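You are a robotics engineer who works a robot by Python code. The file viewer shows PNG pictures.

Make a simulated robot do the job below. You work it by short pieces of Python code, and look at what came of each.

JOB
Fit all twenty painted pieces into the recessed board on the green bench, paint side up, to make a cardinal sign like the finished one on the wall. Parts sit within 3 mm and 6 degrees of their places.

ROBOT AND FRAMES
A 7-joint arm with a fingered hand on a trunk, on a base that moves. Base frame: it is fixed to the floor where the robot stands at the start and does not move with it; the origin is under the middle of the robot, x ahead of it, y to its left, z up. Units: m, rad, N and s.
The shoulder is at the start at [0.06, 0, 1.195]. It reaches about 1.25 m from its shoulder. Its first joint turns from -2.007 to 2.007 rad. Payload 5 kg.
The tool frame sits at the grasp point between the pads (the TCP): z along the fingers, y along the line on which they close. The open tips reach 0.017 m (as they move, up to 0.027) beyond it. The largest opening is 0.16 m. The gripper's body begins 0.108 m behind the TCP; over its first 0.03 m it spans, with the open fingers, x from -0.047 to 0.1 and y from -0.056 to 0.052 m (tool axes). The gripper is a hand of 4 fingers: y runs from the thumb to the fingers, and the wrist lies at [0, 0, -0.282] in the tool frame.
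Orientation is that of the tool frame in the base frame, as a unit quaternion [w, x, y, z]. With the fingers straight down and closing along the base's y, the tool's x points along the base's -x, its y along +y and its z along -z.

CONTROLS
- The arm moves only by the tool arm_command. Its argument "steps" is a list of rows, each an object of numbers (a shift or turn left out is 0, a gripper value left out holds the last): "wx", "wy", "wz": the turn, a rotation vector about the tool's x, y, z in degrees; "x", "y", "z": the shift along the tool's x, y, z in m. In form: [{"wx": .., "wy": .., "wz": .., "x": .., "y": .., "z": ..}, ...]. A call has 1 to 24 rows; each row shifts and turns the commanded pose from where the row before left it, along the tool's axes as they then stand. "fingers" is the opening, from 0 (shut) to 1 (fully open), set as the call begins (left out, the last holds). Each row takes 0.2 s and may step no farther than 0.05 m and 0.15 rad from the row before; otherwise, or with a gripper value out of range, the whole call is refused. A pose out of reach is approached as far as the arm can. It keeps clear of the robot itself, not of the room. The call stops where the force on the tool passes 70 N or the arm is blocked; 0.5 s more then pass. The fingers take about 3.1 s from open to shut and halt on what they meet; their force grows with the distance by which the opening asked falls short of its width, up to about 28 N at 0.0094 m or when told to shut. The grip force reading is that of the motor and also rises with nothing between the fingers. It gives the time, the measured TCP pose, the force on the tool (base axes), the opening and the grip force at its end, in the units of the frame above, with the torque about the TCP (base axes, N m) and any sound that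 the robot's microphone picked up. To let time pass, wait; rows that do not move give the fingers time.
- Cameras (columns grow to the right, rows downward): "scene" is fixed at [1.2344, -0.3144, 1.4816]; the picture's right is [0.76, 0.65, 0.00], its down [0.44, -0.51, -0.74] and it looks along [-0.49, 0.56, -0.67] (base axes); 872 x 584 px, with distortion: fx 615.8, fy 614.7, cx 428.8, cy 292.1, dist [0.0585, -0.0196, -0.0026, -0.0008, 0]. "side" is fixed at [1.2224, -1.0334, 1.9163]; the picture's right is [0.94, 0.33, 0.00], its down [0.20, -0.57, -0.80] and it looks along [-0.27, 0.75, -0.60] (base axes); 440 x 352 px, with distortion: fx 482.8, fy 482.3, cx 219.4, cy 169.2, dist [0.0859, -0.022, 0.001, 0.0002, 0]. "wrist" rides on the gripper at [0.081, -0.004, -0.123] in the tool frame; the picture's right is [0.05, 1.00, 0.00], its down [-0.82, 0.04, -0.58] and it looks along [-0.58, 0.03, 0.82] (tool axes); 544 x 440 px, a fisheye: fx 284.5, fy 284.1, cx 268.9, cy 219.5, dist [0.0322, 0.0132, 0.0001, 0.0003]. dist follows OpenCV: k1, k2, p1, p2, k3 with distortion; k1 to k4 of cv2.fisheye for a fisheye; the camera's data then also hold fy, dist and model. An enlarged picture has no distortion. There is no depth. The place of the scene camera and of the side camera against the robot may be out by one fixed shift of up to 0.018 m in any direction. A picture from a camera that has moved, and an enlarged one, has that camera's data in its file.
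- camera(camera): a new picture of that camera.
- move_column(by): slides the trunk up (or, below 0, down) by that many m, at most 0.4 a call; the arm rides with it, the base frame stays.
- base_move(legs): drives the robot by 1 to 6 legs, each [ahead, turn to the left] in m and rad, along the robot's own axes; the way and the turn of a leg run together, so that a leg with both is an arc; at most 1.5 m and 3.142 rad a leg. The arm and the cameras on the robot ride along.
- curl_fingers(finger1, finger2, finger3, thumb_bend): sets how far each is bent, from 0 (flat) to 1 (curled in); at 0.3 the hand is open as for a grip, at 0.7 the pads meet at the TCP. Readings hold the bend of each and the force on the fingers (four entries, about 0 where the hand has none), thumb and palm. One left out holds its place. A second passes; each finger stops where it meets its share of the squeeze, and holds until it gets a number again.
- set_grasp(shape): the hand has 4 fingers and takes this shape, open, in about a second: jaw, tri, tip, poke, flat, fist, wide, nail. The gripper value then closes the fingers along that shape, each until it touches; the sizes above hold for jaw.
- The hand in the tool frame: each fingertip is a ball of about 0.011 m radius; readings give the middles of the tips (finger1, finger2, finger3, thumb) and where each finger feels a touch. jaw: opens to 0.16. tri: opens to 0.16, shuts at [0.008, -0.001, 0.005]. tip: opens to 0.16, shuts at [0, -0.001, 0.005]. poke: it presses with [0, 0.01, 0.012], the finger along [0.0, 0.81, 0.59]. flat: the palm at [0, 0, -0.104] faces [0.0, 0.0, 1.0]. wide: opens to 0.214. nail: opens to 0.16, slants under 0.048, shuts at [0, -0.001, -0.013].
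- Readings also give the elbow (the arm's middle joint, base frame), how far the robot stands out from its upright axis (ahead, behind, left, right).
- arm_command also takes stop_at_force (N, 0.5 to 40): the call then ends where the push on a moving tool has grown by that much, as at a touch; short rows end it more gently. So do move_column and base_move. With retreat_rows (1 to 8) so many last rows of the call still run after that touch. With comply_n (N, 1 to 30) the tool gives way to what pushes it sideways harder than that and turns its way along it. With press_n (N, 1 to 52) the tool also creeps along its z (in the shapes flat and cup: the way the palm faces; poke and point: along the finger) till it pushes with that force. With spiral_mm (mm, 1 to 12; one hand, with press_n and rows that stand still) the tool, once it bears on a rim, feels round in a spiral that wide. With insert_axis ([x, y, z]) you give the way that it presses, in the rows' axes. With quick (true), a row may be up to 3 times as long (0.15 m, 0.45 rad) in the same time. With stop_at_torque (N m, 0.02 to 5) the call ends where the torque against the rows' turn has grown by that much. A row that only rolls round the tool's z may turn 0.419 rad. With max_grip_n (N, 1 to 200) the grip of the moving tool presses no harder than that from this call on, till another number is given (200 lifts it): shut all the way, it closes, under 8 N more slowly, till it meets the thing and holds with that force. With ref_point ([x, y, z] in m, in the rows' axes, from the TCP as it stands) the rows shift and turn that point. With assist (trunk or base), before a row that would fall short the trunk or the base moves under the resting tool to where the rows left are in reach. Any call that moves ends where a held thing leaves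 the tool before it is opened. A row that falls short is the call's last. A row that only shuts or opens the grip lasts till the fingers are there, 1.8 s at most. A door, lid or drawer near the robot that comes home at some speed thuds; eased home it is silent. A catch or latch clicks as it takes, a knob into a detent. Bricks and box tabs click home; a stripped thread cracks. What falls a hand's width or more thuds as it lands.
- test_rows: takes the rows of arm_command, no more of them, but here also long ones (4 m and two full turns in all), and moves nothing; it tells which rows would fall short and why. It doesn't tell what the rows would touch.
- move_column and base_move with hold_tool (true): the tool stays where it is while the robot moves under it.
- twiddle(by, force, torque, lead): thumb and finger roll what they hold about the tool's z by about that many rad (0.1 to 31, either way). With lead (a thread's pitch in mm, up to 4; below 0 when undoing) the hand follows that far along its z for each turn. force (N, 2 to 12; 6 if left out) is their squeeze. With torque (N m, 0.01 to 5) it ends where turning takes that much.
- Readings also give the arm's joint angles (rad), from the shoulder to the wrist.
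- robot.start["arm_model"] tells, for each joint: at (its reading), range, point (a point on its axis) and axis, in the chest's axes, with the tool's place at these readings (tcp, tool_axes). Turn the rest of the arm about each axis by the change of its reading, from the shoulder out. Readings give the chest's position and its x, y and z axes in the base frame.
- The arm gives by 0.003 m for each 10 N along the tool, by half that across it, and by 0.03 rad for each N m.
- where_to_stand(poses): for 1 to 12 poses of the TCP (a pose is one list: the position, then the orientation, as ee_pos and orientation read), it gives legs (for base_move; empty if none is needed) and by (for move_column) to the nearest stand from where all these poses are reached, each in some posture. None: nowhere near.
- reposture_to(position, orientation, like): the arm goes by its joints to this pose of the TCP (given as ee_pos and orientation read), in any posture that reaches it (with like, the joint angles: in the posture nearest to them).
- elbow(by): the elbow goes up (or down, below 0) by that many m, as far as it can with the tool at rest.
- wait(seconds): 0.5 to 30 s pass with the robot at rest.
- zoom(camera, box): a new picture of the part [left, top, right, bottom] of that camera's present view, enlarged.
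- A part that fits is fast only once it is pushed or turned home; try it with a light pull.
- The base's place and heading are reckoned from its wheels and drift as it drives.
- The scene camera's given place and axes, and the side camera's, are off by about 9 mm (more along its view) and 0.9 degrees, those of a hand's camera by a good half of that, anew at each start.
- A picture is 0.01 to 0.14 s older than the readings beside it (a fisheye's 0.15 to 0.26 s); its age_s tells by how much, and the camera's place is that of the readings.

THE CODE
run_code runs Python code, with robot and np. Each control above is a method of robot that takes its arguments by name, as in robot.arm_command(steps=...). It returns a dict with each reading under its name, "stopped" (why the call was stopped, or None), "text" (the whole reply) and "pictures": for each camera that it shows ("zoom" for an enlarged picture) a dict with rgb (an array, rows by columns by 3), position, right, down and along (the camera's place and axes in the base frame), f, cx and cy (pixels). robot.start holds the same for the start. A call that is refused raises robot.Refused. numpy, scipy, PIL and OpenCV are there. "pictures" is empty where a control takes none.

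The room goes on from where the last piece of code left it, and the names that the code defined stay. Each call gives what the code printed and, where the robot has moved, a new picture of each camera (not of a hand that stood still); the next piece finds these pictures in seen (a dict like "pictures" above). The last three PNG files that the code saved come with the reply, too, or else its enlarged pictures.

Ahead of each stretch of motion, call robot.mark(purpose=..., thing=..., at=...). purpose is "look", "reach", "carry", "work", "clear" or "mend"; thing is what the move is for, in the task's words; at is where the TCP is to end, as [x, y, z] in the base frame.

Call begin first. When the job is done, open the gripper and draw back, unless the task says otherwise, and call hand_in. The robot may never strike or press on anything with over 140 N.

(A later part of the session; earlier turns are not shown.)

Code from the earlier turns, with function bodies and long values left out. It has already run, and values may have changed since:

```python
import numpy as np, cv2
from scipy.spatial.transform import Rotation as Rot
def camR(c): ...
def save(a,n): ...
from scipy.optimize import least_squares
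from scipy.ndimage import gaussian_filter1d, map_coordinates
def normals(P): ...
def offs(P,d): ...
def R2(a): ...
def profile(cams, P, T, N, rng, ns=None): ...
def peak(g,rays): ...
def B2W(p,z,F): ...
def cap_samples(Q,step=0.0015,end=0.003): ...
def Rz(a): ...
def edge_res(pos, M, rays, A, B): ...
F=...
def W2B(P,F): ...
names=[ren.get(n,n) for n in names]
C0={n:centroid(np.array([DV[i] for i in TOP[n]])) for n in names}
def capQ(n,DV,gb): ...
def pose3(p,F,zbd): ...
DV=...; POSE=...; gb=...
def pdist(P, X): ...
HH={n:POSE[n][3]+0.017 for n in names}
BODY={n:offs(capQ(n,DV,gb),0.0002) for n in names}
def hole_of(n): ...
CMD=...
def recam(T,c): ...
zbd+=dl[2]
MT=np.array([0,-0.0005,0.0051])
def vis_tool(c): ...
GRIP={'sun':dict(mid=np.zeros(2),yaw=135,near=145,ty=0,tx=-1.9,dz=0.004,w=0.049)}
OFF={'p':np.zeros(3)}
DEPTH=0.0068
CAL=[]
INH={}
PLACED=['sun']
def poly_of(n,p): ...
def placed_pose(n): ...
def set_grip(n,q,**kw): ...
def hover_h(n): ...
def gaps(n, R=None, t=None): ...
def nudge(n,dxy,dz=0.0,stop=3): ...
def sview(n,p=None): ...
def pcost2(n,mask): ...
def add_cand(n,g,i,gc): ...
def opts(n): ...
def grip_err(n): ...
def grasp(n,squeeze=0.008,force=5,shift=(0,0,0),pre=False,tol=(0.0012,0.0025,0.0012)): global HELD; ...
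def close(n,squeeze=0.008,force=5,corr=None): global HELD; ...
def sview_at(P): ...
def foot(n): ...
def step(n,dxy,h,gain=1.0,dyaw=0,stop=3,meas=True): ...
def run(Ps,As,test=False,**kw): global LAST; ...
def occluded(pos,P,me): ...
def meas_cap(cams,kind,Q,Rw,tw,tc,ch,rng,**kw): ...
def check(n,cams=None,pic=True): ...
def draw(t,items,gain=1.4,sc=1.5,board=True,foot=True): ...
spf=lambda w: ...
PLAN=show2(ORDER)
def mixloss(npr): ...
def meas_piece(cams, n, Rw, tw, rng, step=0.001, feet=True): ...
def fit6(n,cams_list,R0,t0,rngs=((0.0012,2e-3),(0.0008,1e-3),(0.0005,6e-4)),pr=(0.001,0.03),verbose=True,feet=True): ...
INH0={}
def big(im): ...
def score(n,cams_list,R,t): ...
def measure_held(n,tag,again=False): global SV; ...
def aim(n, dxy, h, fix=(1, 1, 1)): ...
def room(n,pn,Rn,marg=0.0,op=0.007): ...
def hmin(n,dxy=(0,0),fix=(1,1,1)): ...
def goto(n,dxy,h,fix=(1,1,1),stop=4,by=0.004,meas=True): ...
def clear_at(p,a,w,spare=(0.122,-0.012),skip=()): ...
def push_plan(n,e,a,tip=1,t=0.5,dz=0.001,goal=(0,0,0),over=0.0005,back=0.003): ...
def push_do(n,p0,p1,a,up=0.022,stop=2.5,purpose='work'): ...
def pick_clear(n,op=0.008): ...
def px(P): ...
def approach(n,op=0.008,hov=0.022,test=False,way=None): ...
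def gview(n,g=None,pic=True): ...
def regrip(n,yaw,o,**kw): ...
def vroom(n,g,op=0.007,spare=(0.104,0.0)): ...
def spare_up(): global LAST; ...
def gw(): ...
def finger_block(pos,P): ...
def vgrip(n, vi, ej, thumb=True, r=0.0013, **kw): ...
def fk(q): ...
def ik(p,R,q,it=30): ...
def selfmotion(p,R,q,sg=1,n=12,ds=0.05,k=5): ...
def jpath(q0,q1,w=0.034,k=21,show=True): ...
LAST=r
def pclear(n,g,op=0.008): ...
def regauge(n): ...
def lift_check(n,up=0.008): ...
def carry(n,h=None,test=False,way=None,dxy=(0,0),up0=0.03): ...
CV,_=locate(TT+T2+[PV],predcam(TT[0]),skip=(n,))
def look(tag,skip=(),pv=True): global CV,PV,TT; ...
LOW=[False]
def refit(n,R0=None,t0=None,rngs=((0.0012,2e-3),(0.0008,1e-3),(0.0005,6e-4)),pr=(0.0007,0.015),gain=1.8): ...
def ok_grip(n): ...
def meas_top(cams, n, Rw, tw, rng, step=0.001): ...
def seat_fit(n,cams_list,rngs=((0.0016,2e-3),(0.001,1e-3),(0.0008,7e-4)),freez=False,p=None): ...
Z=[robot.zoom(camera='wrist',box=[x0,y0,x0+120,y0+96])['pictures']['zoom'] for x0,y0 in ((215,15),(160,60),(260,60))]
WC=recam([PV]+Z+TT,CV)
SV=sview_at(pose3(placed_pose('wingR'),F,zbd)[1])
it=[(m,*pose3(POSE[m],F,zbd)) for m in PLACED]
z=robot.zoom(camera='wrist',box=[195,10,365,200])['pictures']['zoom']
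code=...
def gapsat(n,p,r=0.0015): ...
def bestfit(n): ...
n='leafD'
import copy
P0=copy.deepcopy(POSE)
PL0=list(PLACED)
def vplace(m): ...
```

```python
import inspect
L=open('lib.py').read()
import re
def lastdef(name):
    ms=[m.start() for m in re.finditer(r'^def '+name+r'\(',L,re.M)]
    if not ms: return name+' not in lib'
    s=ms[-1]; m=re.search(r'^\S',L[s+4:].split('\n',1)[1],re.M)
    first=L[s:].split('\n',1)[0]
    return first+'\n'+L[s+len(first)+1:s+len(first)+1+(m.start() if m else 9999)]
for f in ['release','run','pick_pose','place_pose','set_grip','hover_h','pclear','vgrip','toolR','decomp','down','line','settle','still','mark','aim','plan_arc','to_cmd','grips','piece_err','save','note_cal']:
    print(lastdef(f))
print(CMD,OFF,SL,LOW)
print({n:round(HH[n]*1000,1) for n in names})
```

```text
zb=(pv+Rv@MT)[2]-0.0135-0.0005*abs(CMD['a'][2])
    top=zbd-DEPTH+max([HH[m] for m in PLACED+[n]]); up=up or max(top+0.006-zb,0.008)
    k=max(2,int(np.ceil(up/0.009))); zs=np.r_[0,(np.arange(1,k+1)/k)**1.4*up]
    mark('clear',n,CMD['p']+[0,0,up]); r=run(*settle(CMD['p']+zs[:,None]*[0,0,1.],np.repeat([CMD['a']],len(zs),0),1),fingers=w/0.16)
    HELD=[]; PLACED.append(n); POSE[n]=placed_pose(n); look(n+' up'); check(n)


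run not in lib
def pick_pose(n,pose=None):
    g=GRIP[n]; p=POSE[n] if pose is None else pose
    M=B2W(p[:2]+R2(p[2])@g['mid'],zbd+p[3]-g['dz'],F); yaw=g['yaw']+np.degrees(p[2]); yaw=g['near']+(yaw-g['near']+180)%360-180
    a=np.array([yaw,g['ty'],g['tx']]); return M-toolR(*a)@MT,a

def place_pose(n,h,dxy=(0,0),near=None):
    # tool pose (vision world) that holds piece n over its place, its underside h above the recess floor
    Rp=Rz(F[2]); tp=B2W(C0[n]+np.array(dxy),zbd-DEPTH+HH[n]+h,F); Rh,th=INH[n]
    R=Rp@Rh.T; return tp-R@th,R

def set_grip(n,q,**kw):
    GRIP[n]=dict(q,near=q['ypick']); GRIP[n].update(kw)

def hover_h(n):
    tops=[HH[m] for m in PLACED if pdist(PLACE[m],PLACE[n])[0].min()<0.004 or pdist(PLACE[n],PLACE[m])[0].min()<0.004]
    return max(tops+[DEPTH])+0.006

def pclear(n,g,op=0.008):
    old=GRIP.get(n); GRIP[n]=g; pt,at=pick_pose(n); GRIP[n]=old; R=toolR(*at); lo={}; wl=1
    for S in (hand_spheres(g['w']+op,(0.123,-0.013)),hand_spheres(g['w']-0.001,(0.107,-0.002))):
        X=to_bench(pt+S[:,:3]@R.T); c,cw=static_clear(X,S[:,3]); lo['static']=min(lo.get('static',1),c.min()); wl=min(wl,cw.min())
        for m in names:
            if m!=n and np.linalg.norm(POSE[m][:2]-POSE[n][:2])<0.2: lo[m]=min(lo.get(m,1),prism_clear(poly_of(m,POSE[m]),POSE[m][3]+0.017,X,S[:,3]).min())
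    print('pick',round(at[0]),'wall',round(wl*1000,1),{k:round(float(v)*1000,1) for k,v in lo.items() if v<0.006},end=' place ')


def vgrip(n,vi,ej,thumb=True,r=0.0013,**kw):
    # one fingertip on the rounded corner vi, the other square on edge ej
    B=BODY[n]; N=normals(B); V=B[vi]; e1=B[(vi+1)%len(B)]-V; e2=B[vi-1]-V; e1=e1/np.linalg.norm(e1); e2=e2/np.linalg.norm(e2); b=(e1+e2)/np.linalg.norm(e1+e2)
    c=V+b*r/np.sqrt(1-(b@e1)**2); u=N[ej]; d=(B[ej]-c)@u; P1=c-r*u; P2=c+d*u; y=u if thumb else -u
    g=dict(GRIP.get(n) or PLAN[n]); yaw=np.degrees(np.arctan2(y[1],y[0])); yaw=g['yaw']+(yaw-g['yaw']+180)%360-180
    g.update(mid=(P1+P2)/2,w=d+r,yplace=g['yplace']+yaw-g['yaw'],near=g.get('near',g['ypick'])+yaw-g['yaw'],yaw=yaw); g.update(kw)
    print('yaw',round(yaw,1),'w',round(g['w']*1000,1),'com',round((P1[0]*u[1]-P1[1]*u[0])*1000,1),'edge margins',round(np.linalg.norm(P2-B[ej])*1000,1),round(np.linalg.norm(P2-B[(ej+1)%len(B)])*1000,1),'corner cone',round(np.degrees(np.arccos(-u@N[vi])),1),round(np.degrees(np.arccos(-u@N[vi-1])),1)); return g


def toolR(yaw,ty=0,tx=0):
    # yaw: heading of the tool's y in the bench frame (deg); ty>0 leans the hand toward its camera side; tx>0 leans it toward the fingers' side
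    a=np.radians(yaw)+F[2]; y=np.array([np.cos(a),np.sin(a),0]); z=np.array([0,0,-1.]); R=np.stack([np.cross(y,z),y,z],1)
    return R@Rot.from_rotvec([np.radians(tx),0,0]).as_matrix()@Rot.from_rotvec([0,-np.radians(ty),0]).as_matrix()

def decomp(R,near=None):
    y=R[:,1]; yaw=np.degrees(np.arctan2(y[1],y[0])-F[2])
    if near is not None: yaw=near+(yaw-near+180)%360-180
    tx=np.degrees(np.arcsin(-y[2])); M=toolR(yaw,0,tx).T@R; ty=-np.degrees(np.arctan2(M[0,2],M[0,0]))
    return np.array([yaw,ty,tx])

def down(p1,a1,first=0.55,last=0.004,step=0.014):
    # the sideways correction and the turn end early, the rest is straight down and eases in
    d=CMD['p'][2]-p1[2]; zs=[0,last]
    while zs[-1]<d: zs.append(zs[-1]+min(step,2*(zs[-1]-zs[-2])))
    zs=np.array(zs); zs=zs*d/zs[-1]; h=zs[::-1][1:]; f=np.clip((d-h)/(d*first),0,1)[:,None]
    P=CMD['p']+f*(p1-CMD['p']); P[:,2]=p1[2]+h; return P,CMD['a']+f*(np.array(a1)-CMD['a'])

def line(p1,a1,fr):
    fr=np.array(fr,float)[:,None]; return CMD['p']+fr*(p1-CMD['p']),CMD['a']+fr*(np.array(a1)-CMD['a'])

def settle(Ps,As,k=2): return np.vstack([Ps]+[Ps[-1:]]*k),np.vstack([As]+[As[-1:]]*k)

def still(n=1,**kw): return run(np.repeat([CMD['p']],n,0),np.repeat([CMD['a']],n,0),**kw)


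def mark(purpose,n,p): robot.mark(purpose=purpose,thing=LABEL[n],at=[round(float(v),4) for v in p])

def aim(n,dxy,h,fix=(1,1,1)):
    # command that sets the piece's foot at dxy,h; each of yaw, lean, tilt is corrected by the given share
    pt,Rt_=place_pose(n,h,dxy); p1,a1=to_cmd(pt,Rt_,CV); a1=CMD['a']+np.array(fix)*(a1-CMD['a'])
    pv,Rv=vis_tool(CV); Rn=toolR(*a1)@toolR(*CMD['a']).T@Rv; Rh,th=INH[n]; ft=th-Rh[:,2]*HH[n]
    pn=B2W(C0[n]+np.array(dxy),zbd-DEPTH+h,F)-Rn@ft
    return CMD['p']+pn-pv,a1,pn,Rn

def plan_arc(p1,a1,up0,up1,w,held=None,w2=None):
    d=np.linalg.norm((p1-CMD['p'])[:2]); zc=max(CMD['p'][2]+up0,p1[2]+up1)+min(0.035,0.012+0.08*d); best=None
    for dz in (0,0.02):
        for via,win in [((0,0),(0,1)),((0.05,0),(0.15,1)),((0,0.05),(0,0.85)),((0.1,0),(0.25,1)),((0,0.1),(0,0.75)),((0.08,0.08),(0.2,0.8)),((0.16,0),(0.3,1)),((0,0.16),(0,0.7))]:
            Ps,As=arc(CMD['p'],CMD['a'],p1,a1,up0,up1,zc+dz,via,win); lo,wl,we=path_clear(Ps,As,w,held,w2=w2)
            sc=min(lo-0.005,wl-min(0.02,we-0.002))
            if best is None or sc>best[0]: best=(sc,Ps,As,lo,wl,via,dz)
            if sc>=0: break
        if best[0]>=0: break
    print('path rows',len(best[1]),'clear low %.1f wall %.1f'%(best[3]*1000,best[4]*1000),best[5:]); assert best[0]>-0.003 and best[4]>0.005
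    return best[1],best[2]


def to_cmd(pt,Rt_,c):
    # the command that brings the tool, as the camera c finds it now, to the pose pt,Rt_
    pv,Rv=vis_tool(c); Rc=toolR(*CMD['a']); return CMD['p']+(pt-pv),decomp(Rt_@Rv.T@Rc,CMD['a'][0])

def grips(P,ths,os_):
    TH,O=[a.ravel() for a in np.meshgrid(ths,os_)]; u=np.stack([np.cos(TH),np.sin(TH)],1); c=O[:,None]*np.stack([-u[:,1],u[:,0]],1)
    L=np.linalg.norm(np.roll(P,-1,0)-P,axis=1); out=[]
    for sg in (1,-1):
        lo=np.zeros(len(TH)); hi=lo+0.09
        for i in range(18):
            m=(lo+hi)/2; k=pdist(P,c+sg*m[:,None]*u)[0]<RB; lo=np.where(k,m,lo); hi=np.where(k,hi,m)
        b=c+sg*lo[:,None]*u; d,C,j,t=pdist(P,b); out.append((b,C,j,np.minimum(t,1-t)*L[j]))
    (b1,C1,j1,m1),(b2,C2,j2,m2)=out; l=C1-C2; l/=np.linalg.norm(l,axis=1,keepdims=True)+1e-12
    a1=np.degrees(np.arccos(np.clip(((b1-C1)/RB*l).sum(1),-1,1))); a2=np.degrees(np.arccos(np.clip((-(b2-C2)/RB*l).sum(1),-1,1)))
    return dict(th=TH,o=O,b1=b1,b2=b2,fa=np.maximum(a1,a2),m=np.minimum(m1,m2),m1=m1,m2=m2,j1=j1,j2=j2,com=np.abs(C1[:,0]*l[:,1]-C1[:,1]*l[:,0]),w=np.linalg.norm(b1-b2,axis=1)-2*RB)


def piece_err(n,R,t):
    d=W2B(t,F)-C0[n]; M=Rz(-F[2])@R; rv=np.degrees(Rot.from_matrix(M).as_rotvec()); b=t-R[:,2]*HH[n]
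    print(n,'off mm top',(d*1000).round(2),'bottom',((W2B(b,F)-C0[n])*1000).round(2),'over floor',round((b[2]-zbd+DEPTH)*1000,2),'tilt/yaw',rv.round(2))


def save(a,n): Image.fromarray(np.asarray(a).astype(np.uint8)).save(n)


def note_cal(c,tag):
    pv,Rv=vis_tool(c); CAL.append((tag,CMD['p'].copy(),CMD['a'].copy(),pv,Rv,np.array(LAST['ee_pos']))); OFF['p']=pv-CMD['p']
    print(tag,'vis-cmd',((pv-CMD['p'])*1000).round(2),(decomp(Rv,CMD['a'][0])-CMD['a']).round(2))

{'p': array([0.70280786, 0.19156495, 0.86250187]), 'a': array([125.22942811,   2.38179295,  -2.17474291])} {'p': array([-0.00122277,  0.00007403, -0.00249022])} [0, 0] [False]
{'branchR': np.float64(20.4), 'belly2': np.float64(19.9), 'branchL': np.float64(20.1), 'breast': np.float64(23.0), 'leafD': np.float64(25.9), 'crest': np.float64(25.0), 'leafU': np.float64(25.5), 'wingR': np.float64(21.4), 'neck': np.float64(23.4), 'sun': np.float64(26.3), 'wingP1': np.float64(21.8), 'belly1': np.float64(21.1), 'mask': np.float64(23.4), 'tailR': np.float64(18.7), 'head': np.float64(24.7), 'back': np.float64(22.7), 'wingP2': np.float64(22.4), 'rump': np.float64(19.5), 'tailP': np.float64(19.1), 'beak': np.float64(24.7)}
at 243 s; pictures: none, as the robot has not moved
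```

```python
from PIL import Image
r=robot.camera(camera='scene'); Image.fromarray(r['pictures']['scene']['rgb']).save('s.png')
t=sview_at(B2W(np.array([0.0,0.0]),zbd,F)); Image.fromarray(t['rgb']).save('a.png')
n='wingR'; set_grip(n,PLAN[n]); GRIP[n]=regrip(n,124.7,0.002,ty=2,dz=0.002); print(GRIP[n]); gview(n)
```

```text
yaw 124.7 o 2.0 {'fa': 6.9, 'm1': 13.3, 'm2': 9.7, 'com': 0.7, 'w': 22.6} {'i': np.int64(42), 'w': np.float64(0.022578742980957037), 'mid': array([-0.00097772, -0.00210121]), 'yaw': 124.7, 'ty': 2, 'tx': np.float64(-2.984258825206776), 'dz': 0.002, 'ypick': np.float64(166.55818311416124), 'yplace': np.float64(124.69999999999999), 'rel': np.float64(113.00509911225811), 'rel2': np.float64(48.115506823996384), 'l0': 0, 'cs': np.float64(0.0043575377147434), 'cw': np.float64(0.012001559245409698), 'cp': array([0.51372504, 0.44458562, 0.33731281, 0.22851195, 0.12761425, 0.06747094, 0.00884482, 1.        , 0.03121432, 0.33592592, 0.13042372, 0.15756447, 0.22262281, 0.4068573 , 0.28837073, 0.49087876,
       0.53827541, 0.47399496, 0.41850611, 0.5711685 ]), 'cq': array([0.29089179, 0.34504259, 0.3449427 , 0.26374999, 0.34037166, 0.22339485, 0.21526361, 1.        , 0.24666251, 0.33592592, 0.32989511, 0.29243802, 0.22211603, 0.40667046, 0.22177457, 0.28740637,
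       0.2878682 , 0.3808149 , 0.4186105 , 0.20942738]), 'lq': array([0.        , 0.01618513, 0.        , 0.        , 0.        , 0.        , 0.        , 0.        , 0.        , 0.00815457, 0.01639846, 0.        , 0.        , 0.        , 0.        , 0.        ,
       0.        , 0.        , 0.        , 0.        ]), 'lp': array([0.        , 0.        , 0.        , 0.        , 0.        , 0.        , 0.        , 0.        , 0.        , 0.00815457, 0.        , 0.        , 0.        , 0.        , 0.        , 0.        ,
       0.        , 0.        , 0.        , 0.        ]), 'c': np.float64(0.28355487583028477), 'drop': np.float64(0.016398455748608466), 'near': np.float64(167.25818311416123)}
do -3.0 {'fa': 6.9, 'm1': 16.3, 'm2': 6.7, 'com': 2.3, 'w': 23.3, 'j1': 3.0, 'j2': 1.0}
do -1.5 {'fa': 6.9, 'm1': 14.8, 'm2': 8.2, 'com': 0.8, 'w': 22.9, 'j1': 3.0, 'j2': 1.0}
do 0 {'fa': 6.9, 'm1': 13.3, 'm2': 9.7, 'com': 0.7, 'w': 22.6, 'j1': 3.0, 'j2': 1.0}
do 1.5 {'fa': 6.9, 'm1': 11.8, 'm2': 11.3, 'com': 2.2, 'w': 22.2, 'j1': 3.0, 'j2': 1.0}
do 3.0 {'fa': 6.9, 'm1': 10.2, 'm2': 12.8, 'com': 3.7, 'w': 21.9, 'j1': 3.0, 'j2': 1.0}
tool x (shift +x) points along [-0.82 -0.57]  do+ along [-0.82 -0.57]
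at 243 s; pictures: s.png, a.png, g.png
```

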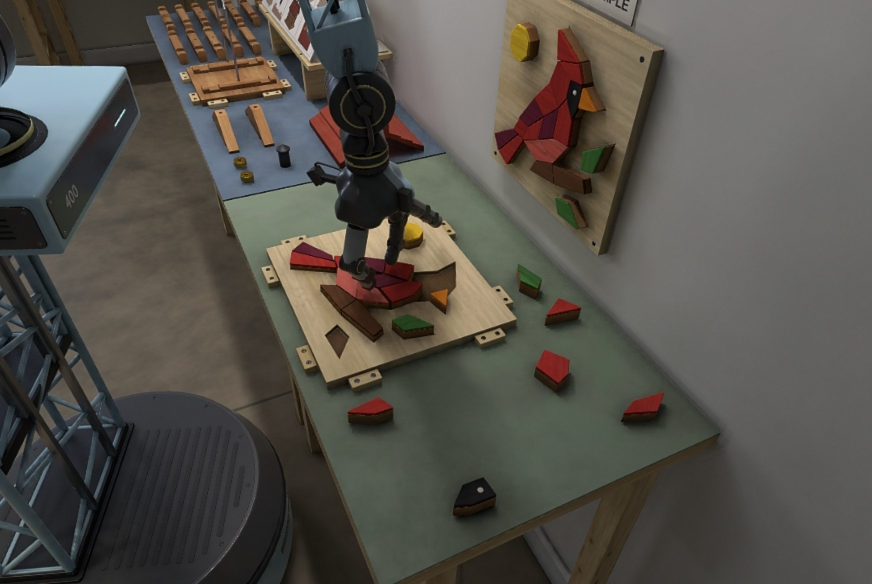

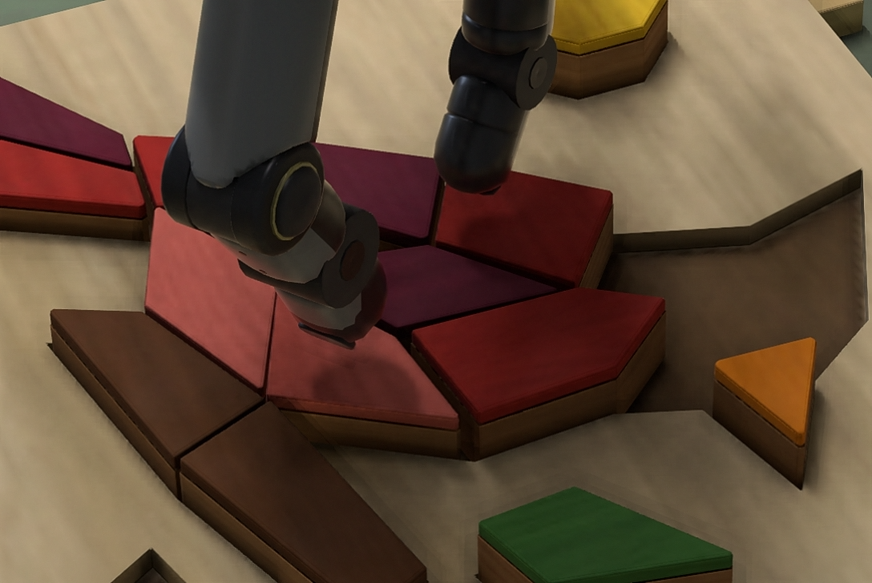

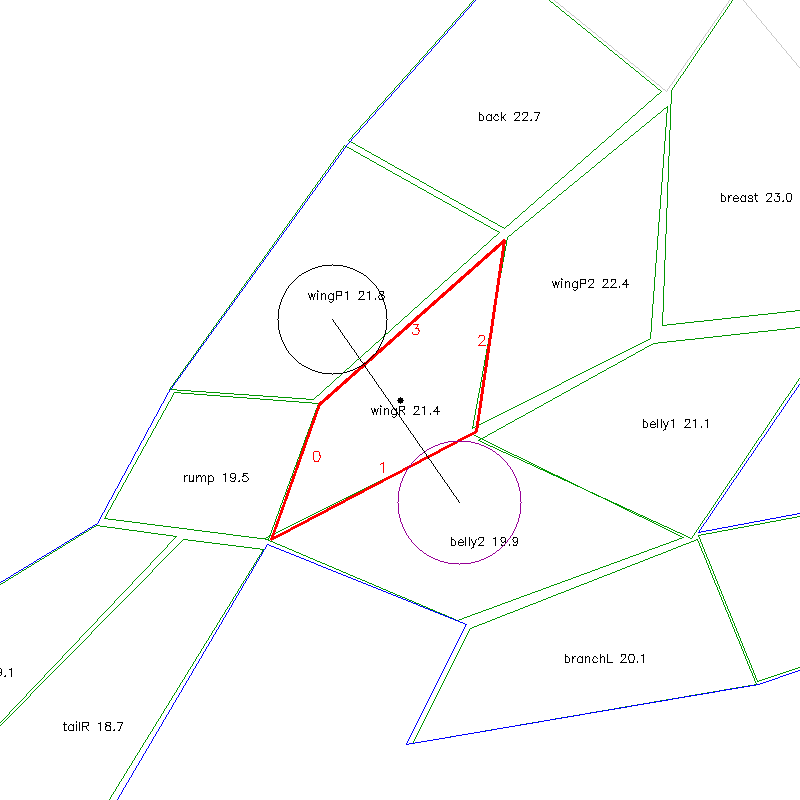

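```python
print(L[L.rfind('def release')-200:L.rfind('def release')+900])
n='wingR'; set_grip(n,PLAN[n]); GRIP[n]=regrip(n,124.7,0.0006,ty=2,dz=0.002); pclear(n,GRIP[n]); vroom(n,GRIP[n],spare=(0.1,0.002))
OFF['p']=np.array([-0.002,0,-0.0016])
print(approach(n,test=True))
```

```text
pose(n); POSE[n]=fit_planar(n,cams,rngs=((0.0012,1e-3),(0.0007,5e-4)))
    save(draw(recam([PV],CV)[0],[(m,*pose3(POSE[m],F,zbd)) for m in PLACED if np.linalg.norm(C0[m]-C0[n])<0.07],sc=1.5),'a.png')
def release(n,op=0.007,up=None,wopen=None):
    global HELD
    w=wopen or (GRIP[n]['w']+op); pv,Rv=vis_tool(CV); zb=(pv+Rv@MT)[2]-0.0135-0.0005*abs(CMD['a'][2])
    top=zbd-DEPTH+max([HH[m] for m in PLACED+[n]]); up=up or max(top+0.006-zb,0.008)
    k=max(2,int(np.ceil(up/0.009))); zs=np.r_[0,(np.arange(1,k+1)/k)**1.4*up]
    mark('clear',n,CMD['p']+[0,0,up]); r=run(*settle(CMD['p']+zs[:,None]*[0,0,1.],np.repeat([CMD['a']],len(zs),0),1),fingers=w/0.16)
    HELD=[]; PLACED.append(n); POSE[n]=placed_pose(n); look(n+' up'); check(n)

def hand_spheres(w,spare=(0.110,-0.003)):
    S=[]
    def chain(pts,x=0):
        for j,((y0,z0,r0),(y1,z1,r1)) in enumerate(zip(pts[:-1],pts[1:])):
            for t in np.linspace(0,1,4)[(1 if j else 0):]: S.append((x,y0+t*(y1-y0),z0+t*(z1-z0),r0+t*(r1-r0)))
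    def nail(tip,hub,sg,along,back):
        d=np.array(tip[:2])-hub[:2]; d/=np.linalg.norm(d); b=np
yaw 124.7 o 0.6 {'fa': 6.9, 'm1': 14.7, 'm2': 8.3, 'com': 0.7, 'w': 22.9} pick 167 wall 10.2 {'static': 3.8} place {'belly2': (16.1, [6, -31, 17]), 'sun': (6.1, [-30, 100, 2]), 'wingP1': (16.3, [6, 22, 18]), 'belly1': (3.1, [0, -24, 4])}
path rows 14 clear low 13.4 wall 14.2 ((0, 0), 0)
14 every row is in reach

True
at 243 s; pictures: scene, wrist, side
```

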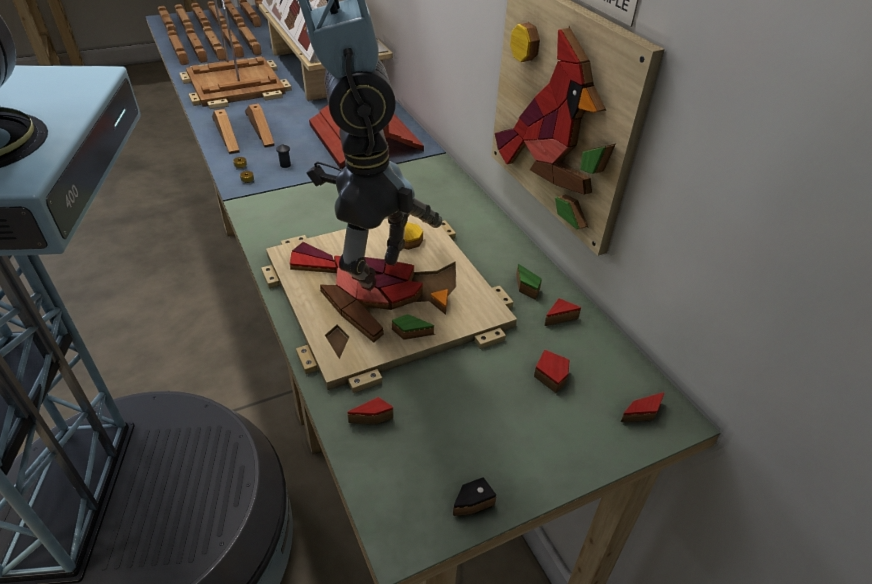

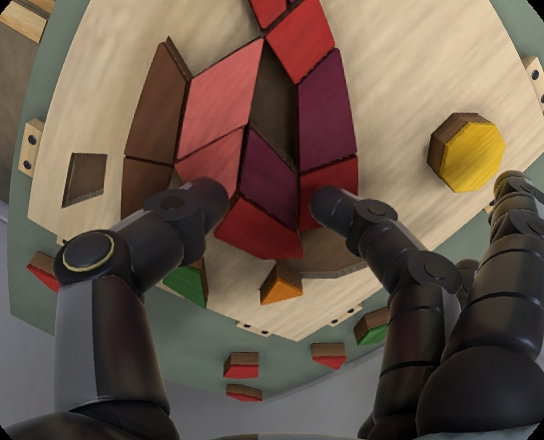

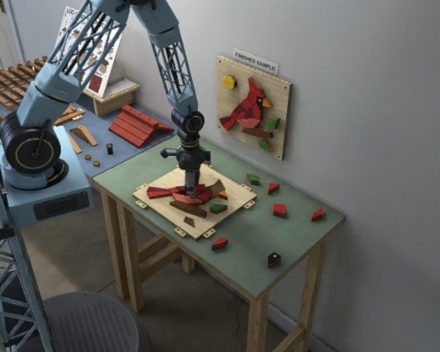

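```python
approach(n); pclear(n,GRIP[n])
```

```text
path rows 14 clear low 13.4 wall 14.2 ((0, 0), 0)
t 246.8 F [-0.2, -0.3, 0.1] w 0.0306 ff [0.0, 0.1, 0.1, 0.0, 0.0, 0.1] bend [0.02, 0.62, 0.01, 0.62] q [0.466, 1.124, 0.319, 1.148, -0.293, 0.902, -1.845] err [ 0.5  0.  -1.5] trunk -0.55
locate [-0.9 -1.   0.3  1.1 -8.8 -1.5] {'neck': (48, 0.25), 'crest': (38, 0.24)}
wingR hover vis-cmd [-1.82 -0.95 -0.88] [-0.07  0.35  0.36]
wingR moved mm [-0.12  0.59  0.53] deg -0.32 edges [[15, 27, 22, 29]] res 0.23
pick 167 wall 9.0 {'static': 4.3} place
at 247 s; pictures: scene, wrist, side, a.png
```

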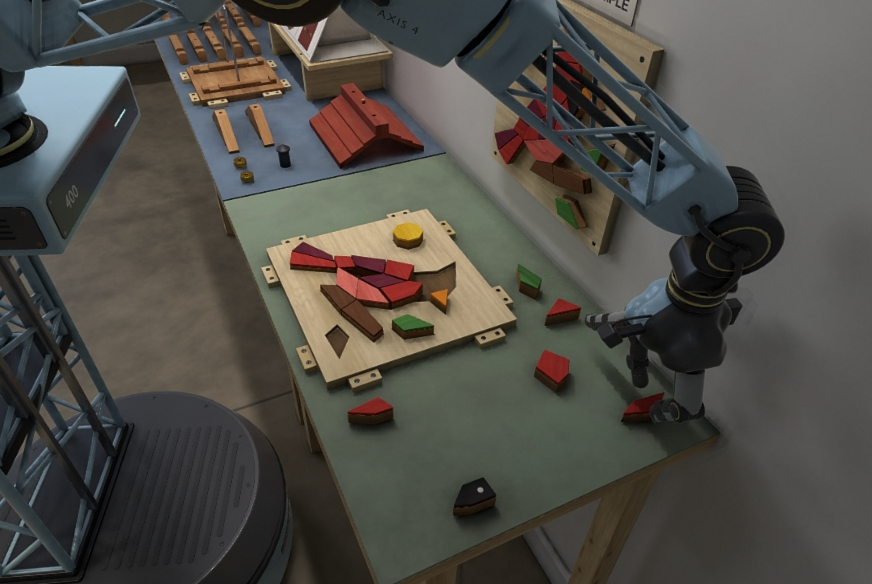

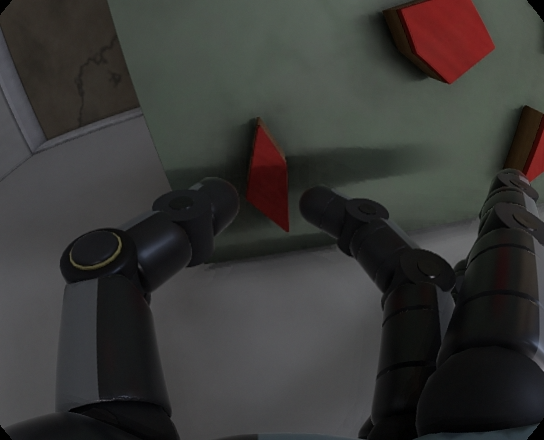

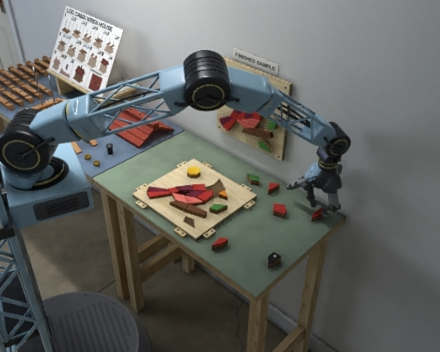

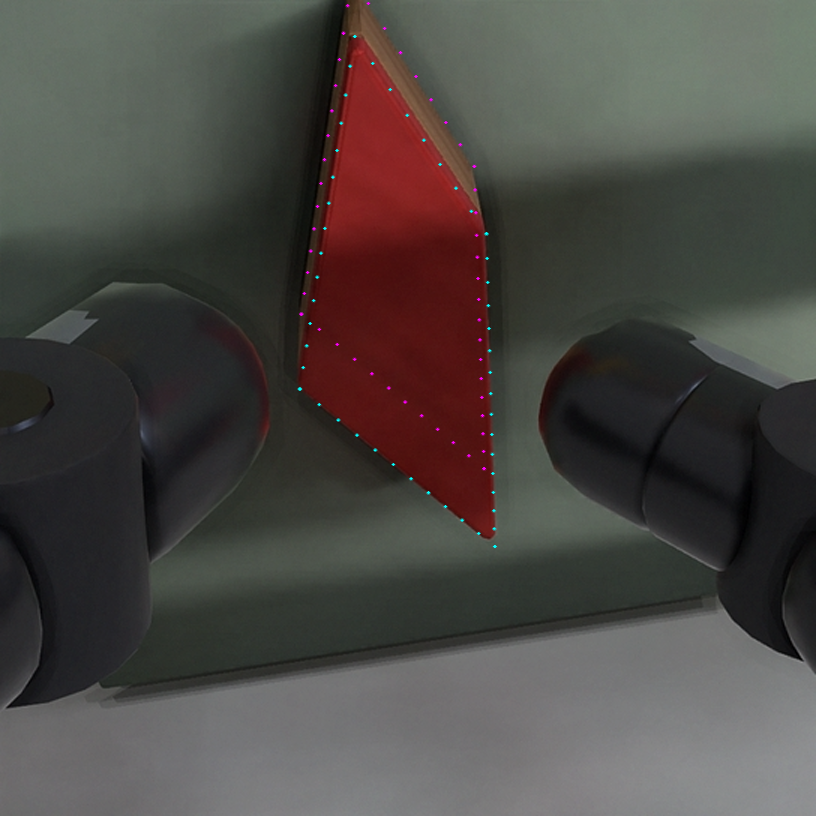

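```python
ok=grasp(n,pre=True,tol=(0.002,0.0025,0.0009)); print(ok, ok and ok_grip(n))
```

```text
step mm [ -0.1   1.5 -22.2]
t 248.3 F [-0.3, 0.4, -0.3] w 0.0306 ff [0.0, 0.0, 0.0, 0.1, 0.0, 0.1] bend [0.02, 0.62, 0.01, 0.62] q [0.464, 1.162, 0.319, 1.124, -0.293, 0.899, -1.85] err [ 0.2  0.8 -1.2] trunk -0.55
locate [-0.4  0.1 -1.7  3.6 -1.1  5.9] {'neck': (48, 0.12), 'crest': (13, 0.26)}
wingR around vis-cmd [-2.49 -0.21 -2.31] [ 0.35  0.2  -0.07]
wingR moved mm [-0.69 -0.4  -0.01] deg 0.36 edges [[15, 27, 22, 29]] res 0.33
grip error mm (x side, y along pinch, z down) [-0.71  0.44  1.42] deg [ 0.06 -0.15 -0.44]
outside tolerance
False False
at 248 s; pictures: scene, wrist, side, 1184_zoom.png, 1185_zoom.png, 1186_zoom.png
```

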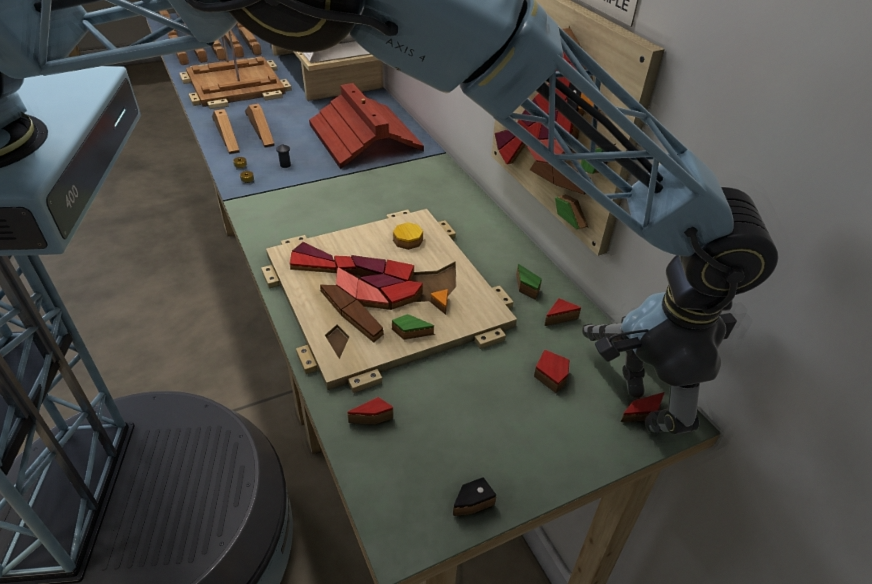

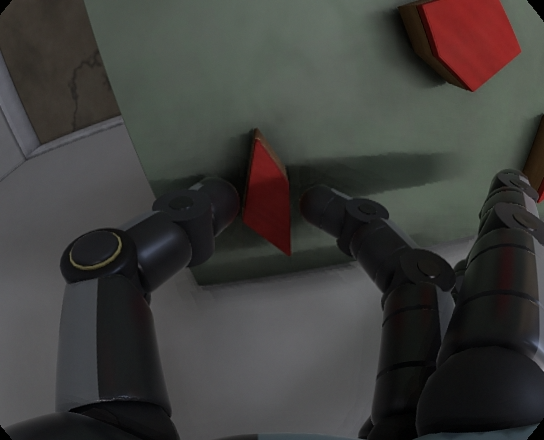

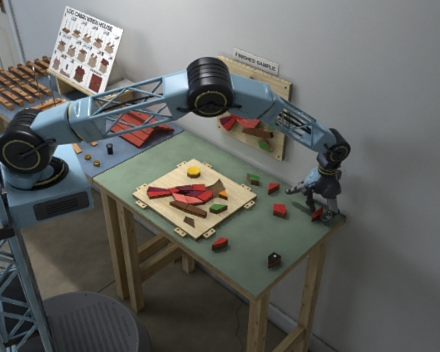

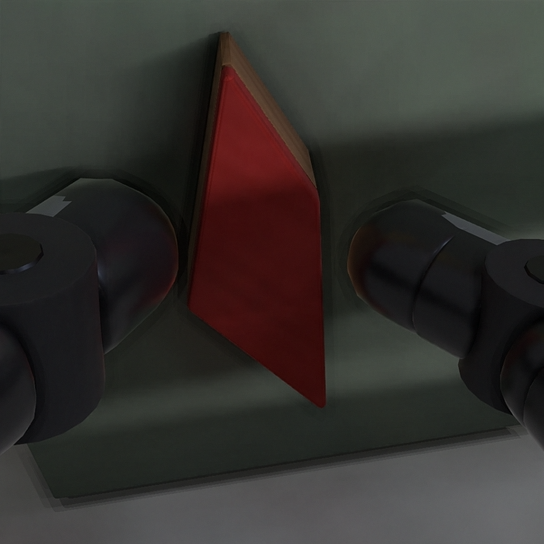

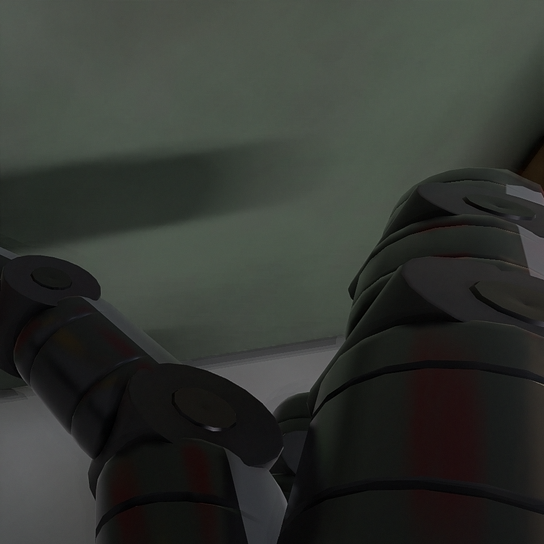

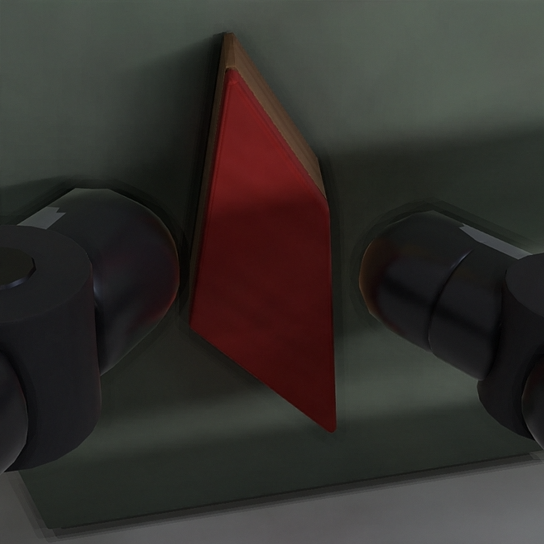

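```python
cams=[recam([PV]+TT,CV)]; pv,Rv=vis_tool(CV)
Rp,tp=fit6(n,cams,*pose3(POSE[n],F,zbd),pr=(0.003,0.003,0.004,0.004,0.004,0.1))
tips=np.array(LAST['fingertips']); B=(pv+tips[[1,3]]@Rv.T-tp)@Rp; print('balls in piece frame mm',(B*1000).round(1).tolist(), (tp[2]-zbd)*1000, POSE[n][3]*1000, (HH[n]-0.017)*1000, MT)
print([ (c[0],((c[3]-c[5])*1000).round(1)) for c in CAL[-12:]])
```

```text
wingR fit6 mm [ 0.21  0.45 -0.66] deg [ 0.11 -0.24  0.05] [{f2: (32, 0.01), f3: (43, 0.01), n0: (23, 0.07), b0: (23, -0.08)}]
balls in piece frame mm [[-14.8, 20.5, -2.0], [15.7, -23.4, -2.8]] 4.226526317807733 4.890363421966615 4.377784472868729 [ 0.     -0.0005  0.0051]
[('branchR grip', array([-0.7, -1.8, -2. ])), ('branchR over', array([-0.9,  0.5, -2.6])), ('branchR down', array([-1.5,  1.5, -2.4])), ('branchR up', array([-2.8,  1.3, -0.1])), ('wingP2 hover', array([-0.9,  0.8, -1.1])), ('wingP2 grip', array([-0.9,  0.2, -1.2])), ('wingP2 over', array([-1.2, -0.2, -0.5])), ('wingP2 down', array([-2.3, -0.5, -2.5])), ('wingP2 home', array([-2.5,  0.2, -1.5])), ('wingP2 up', array([-2.2,  0.3, -0.5])), ('wingR hover', array([-2.3, -1. ,  0.6])), ('wingR around', array([-2.7, -1. , -1.1]))]
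at 248 s; pictures: none, as the robot has not moved
```

```python
POSE[n]=np.r_[W2B(tp,F),Rot.from_matrix(Rz(-F[2])@Rp).as_rotvec()[2],tp[2]-zbd]
close(n); print(ok_grip(n), gw()); x=bestfit(n); print(hover_h(n)); print(carry(n,test=True,dxy=x[:2]))
```

```text
t 249.8 F [-0.2, 0.6, -0.2] w 0.0198 ff [0.0, 3.8, 0.0, 0.0, 3.9, 0.1] bend [0.14, 0.66, 0.15, 0.65] q [0.464, 1.162, 0.319, 1.124, -0.293, 0.899, -1.85] err [ 0.3  0.8 -1. ] trunk -0.55
bend [0.14, 0.66, 0.15, 0.65] [[0.0303, 0.1075, -0.0007], [-0.0003, 0.019, 0.006], [-0.03, 0.1092, -0.0027], [-0.0002, -0.0234, 0.0034]] [None, [-0.001, 0.0101, 0.0062], None, [-0.0014, -0.012, 0.0041]]
locate [ 0.5 -0.9 -0.8  3.  -1.5  4.8] {'neck': (48, 0.17), 'crest': (13, 0.32)}
wingR grip vis-cmd [-2.17 -0.61 -2.87] [ 0.29  0.19 -0.04]
wingR moved mm [ 0.17  0.31 -0.  ] deg -0.48 edges [[15, 24, 22, 24]] res 0.29
wingR fit6 mm [ 0.02  0.07 -0.11] deg [ 0.1   0.01 -0.  ] [{f2: (32, 0.0), f3: (32, 0.0), n0: (23, -0.0), b0: (23, 0.01)}]
balls in piece frame mm [[-11.0, 14.6, -3.0], [13.3, -20.3, -2.8]]
grip error mm (x side, y along pinch, z down) [ 0.23 -0.07  1.32] deg [ 0.42 -0.17 -0.4 ]
True 0.02
wingR best at [-0.38  0.46] 0.2 {'wall': 3.91, 'rump': -0.32, 'belly2': -0.18, 'belly1': 3.35, 'wingP1': 0.99, 'wingP2': -0.31}
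0.02870526387096782
path rows 17 clear low 14.5 wall 13.0 ((0, 0), 0)
17 every row is in reach

True
at 250 s; pictures: scene, wrist, side, a.png
```

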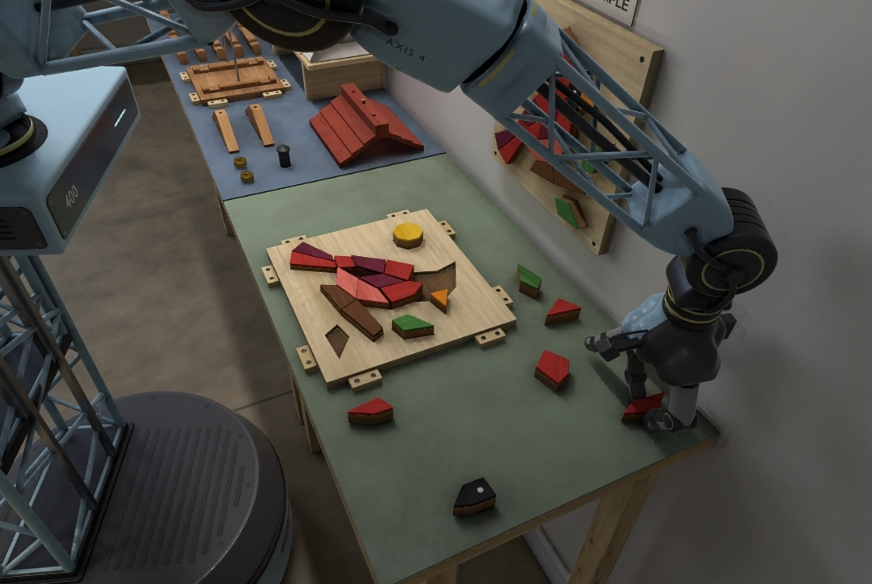

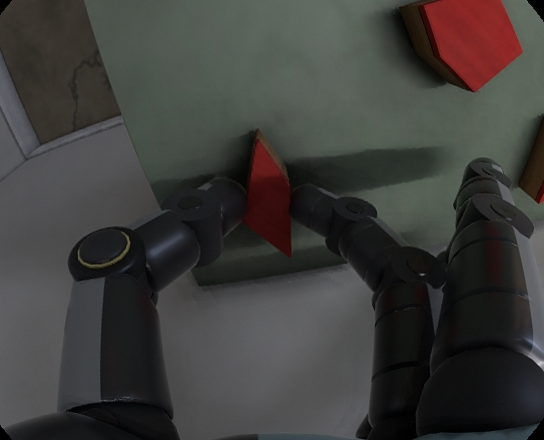

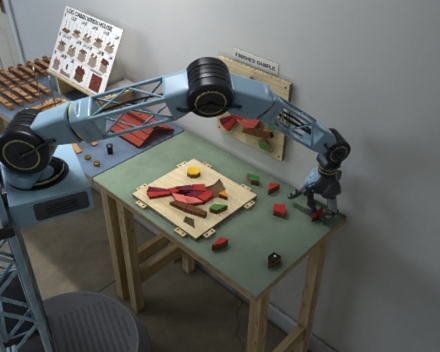

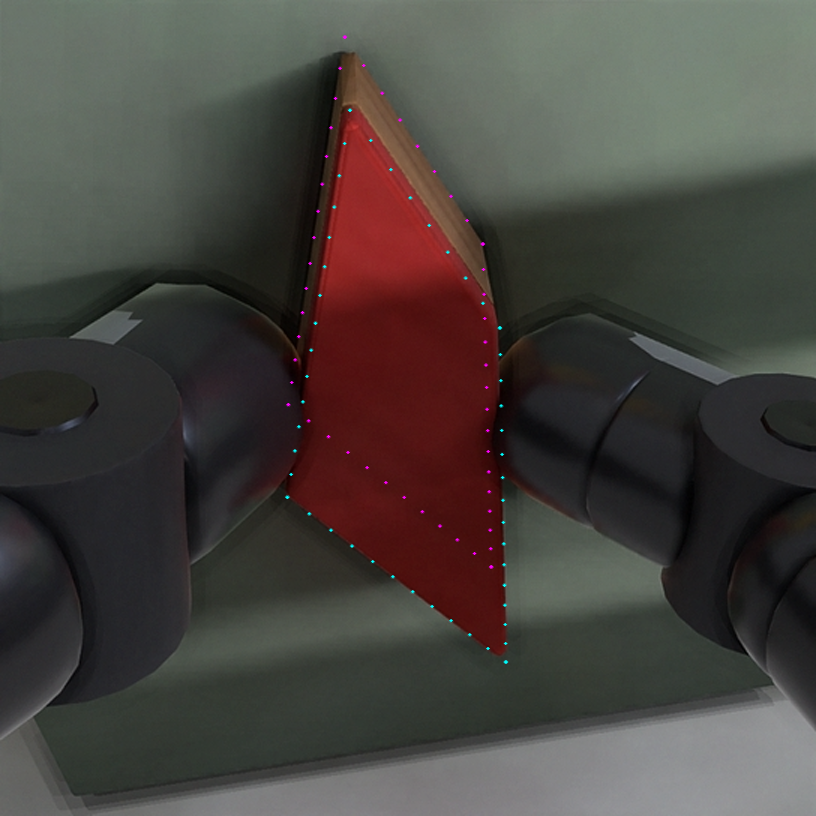

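```python
INH0[n]=INH[n]; OFF['p']=np.array([-0.0015,0,-0.0018]); carry(n,dxy=x[:2]); print(LAST['finger forces'])
print('in-hand drift mm',((INH[n][1]-INH0[n][1])*1000).round(2),'deg',np.degrees(Rot.from_matrix(INH[n][0]@INH0[n][0].T).as_rotvec()).round(2))
```

```text
path rows 17 clear low 14.6 wall 12.2 ((0, 0), 0)
t 253.8 F [-0.9, -0.8, 0.4] w 0.0182 ff [0.1, 4.2, 0.1, 0.0, 4.2, 0.0] bend [0.17, 0.66, 0.23, 0.65] q [-0.038, 0.574, 0.058, 2.396, -0.058, 0.113, -0.827] err [-0.2  0.3  0.6] trunk -0.55
locate [ 0.4  0.2  0.5 -1.3 -0.7  1.6] {'head': (20, 0.16), 'board': (283, 0.12)}
wingR over vis-cmd [-1.08  0.18 -1.25] [0.09 0.03 0.08]
starts [(99, 4), (95, -4), (92, 0), (27, 99)]
wingR fit6 mm [-0.39 -0.17  0.46] deg [ 0.36 -0.33  0.29] [{f2: (32, -0.03), f3: (33, -0.09), n0: (23, 0.0), b0: (23, -0.03)}, {f0: (7, 0.02), f3: (36, 0.03), n2: (32, 0.02), b2: (6, -0.06)}]
wingR off mm top [-0.5   0.46] bottom [-0.52  0.77] over floor 29.43 tilt/yaw [0.82 0.06 0.28]
in-hand drift mm [ 0.54 -0.01 -0.19] deg [-0.79 -0.39 -0.18]
gaps {'wall': 2.99, 'rump': -0.53, 'belly2': 0.06, 'back': 3.18, 'belly1': 2.83, 'wingP1': 0.63, 'wingP2': -0.22}
[0.1, 4.2, 0.1, 0.0, 4.2, 0.0]
in-hand drift mm [ 0.54 -0.01 -0.19] deg [-0.79 -0.39 -0.18]
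at 254 s; pictures: scene, wrist, side, a.png
```

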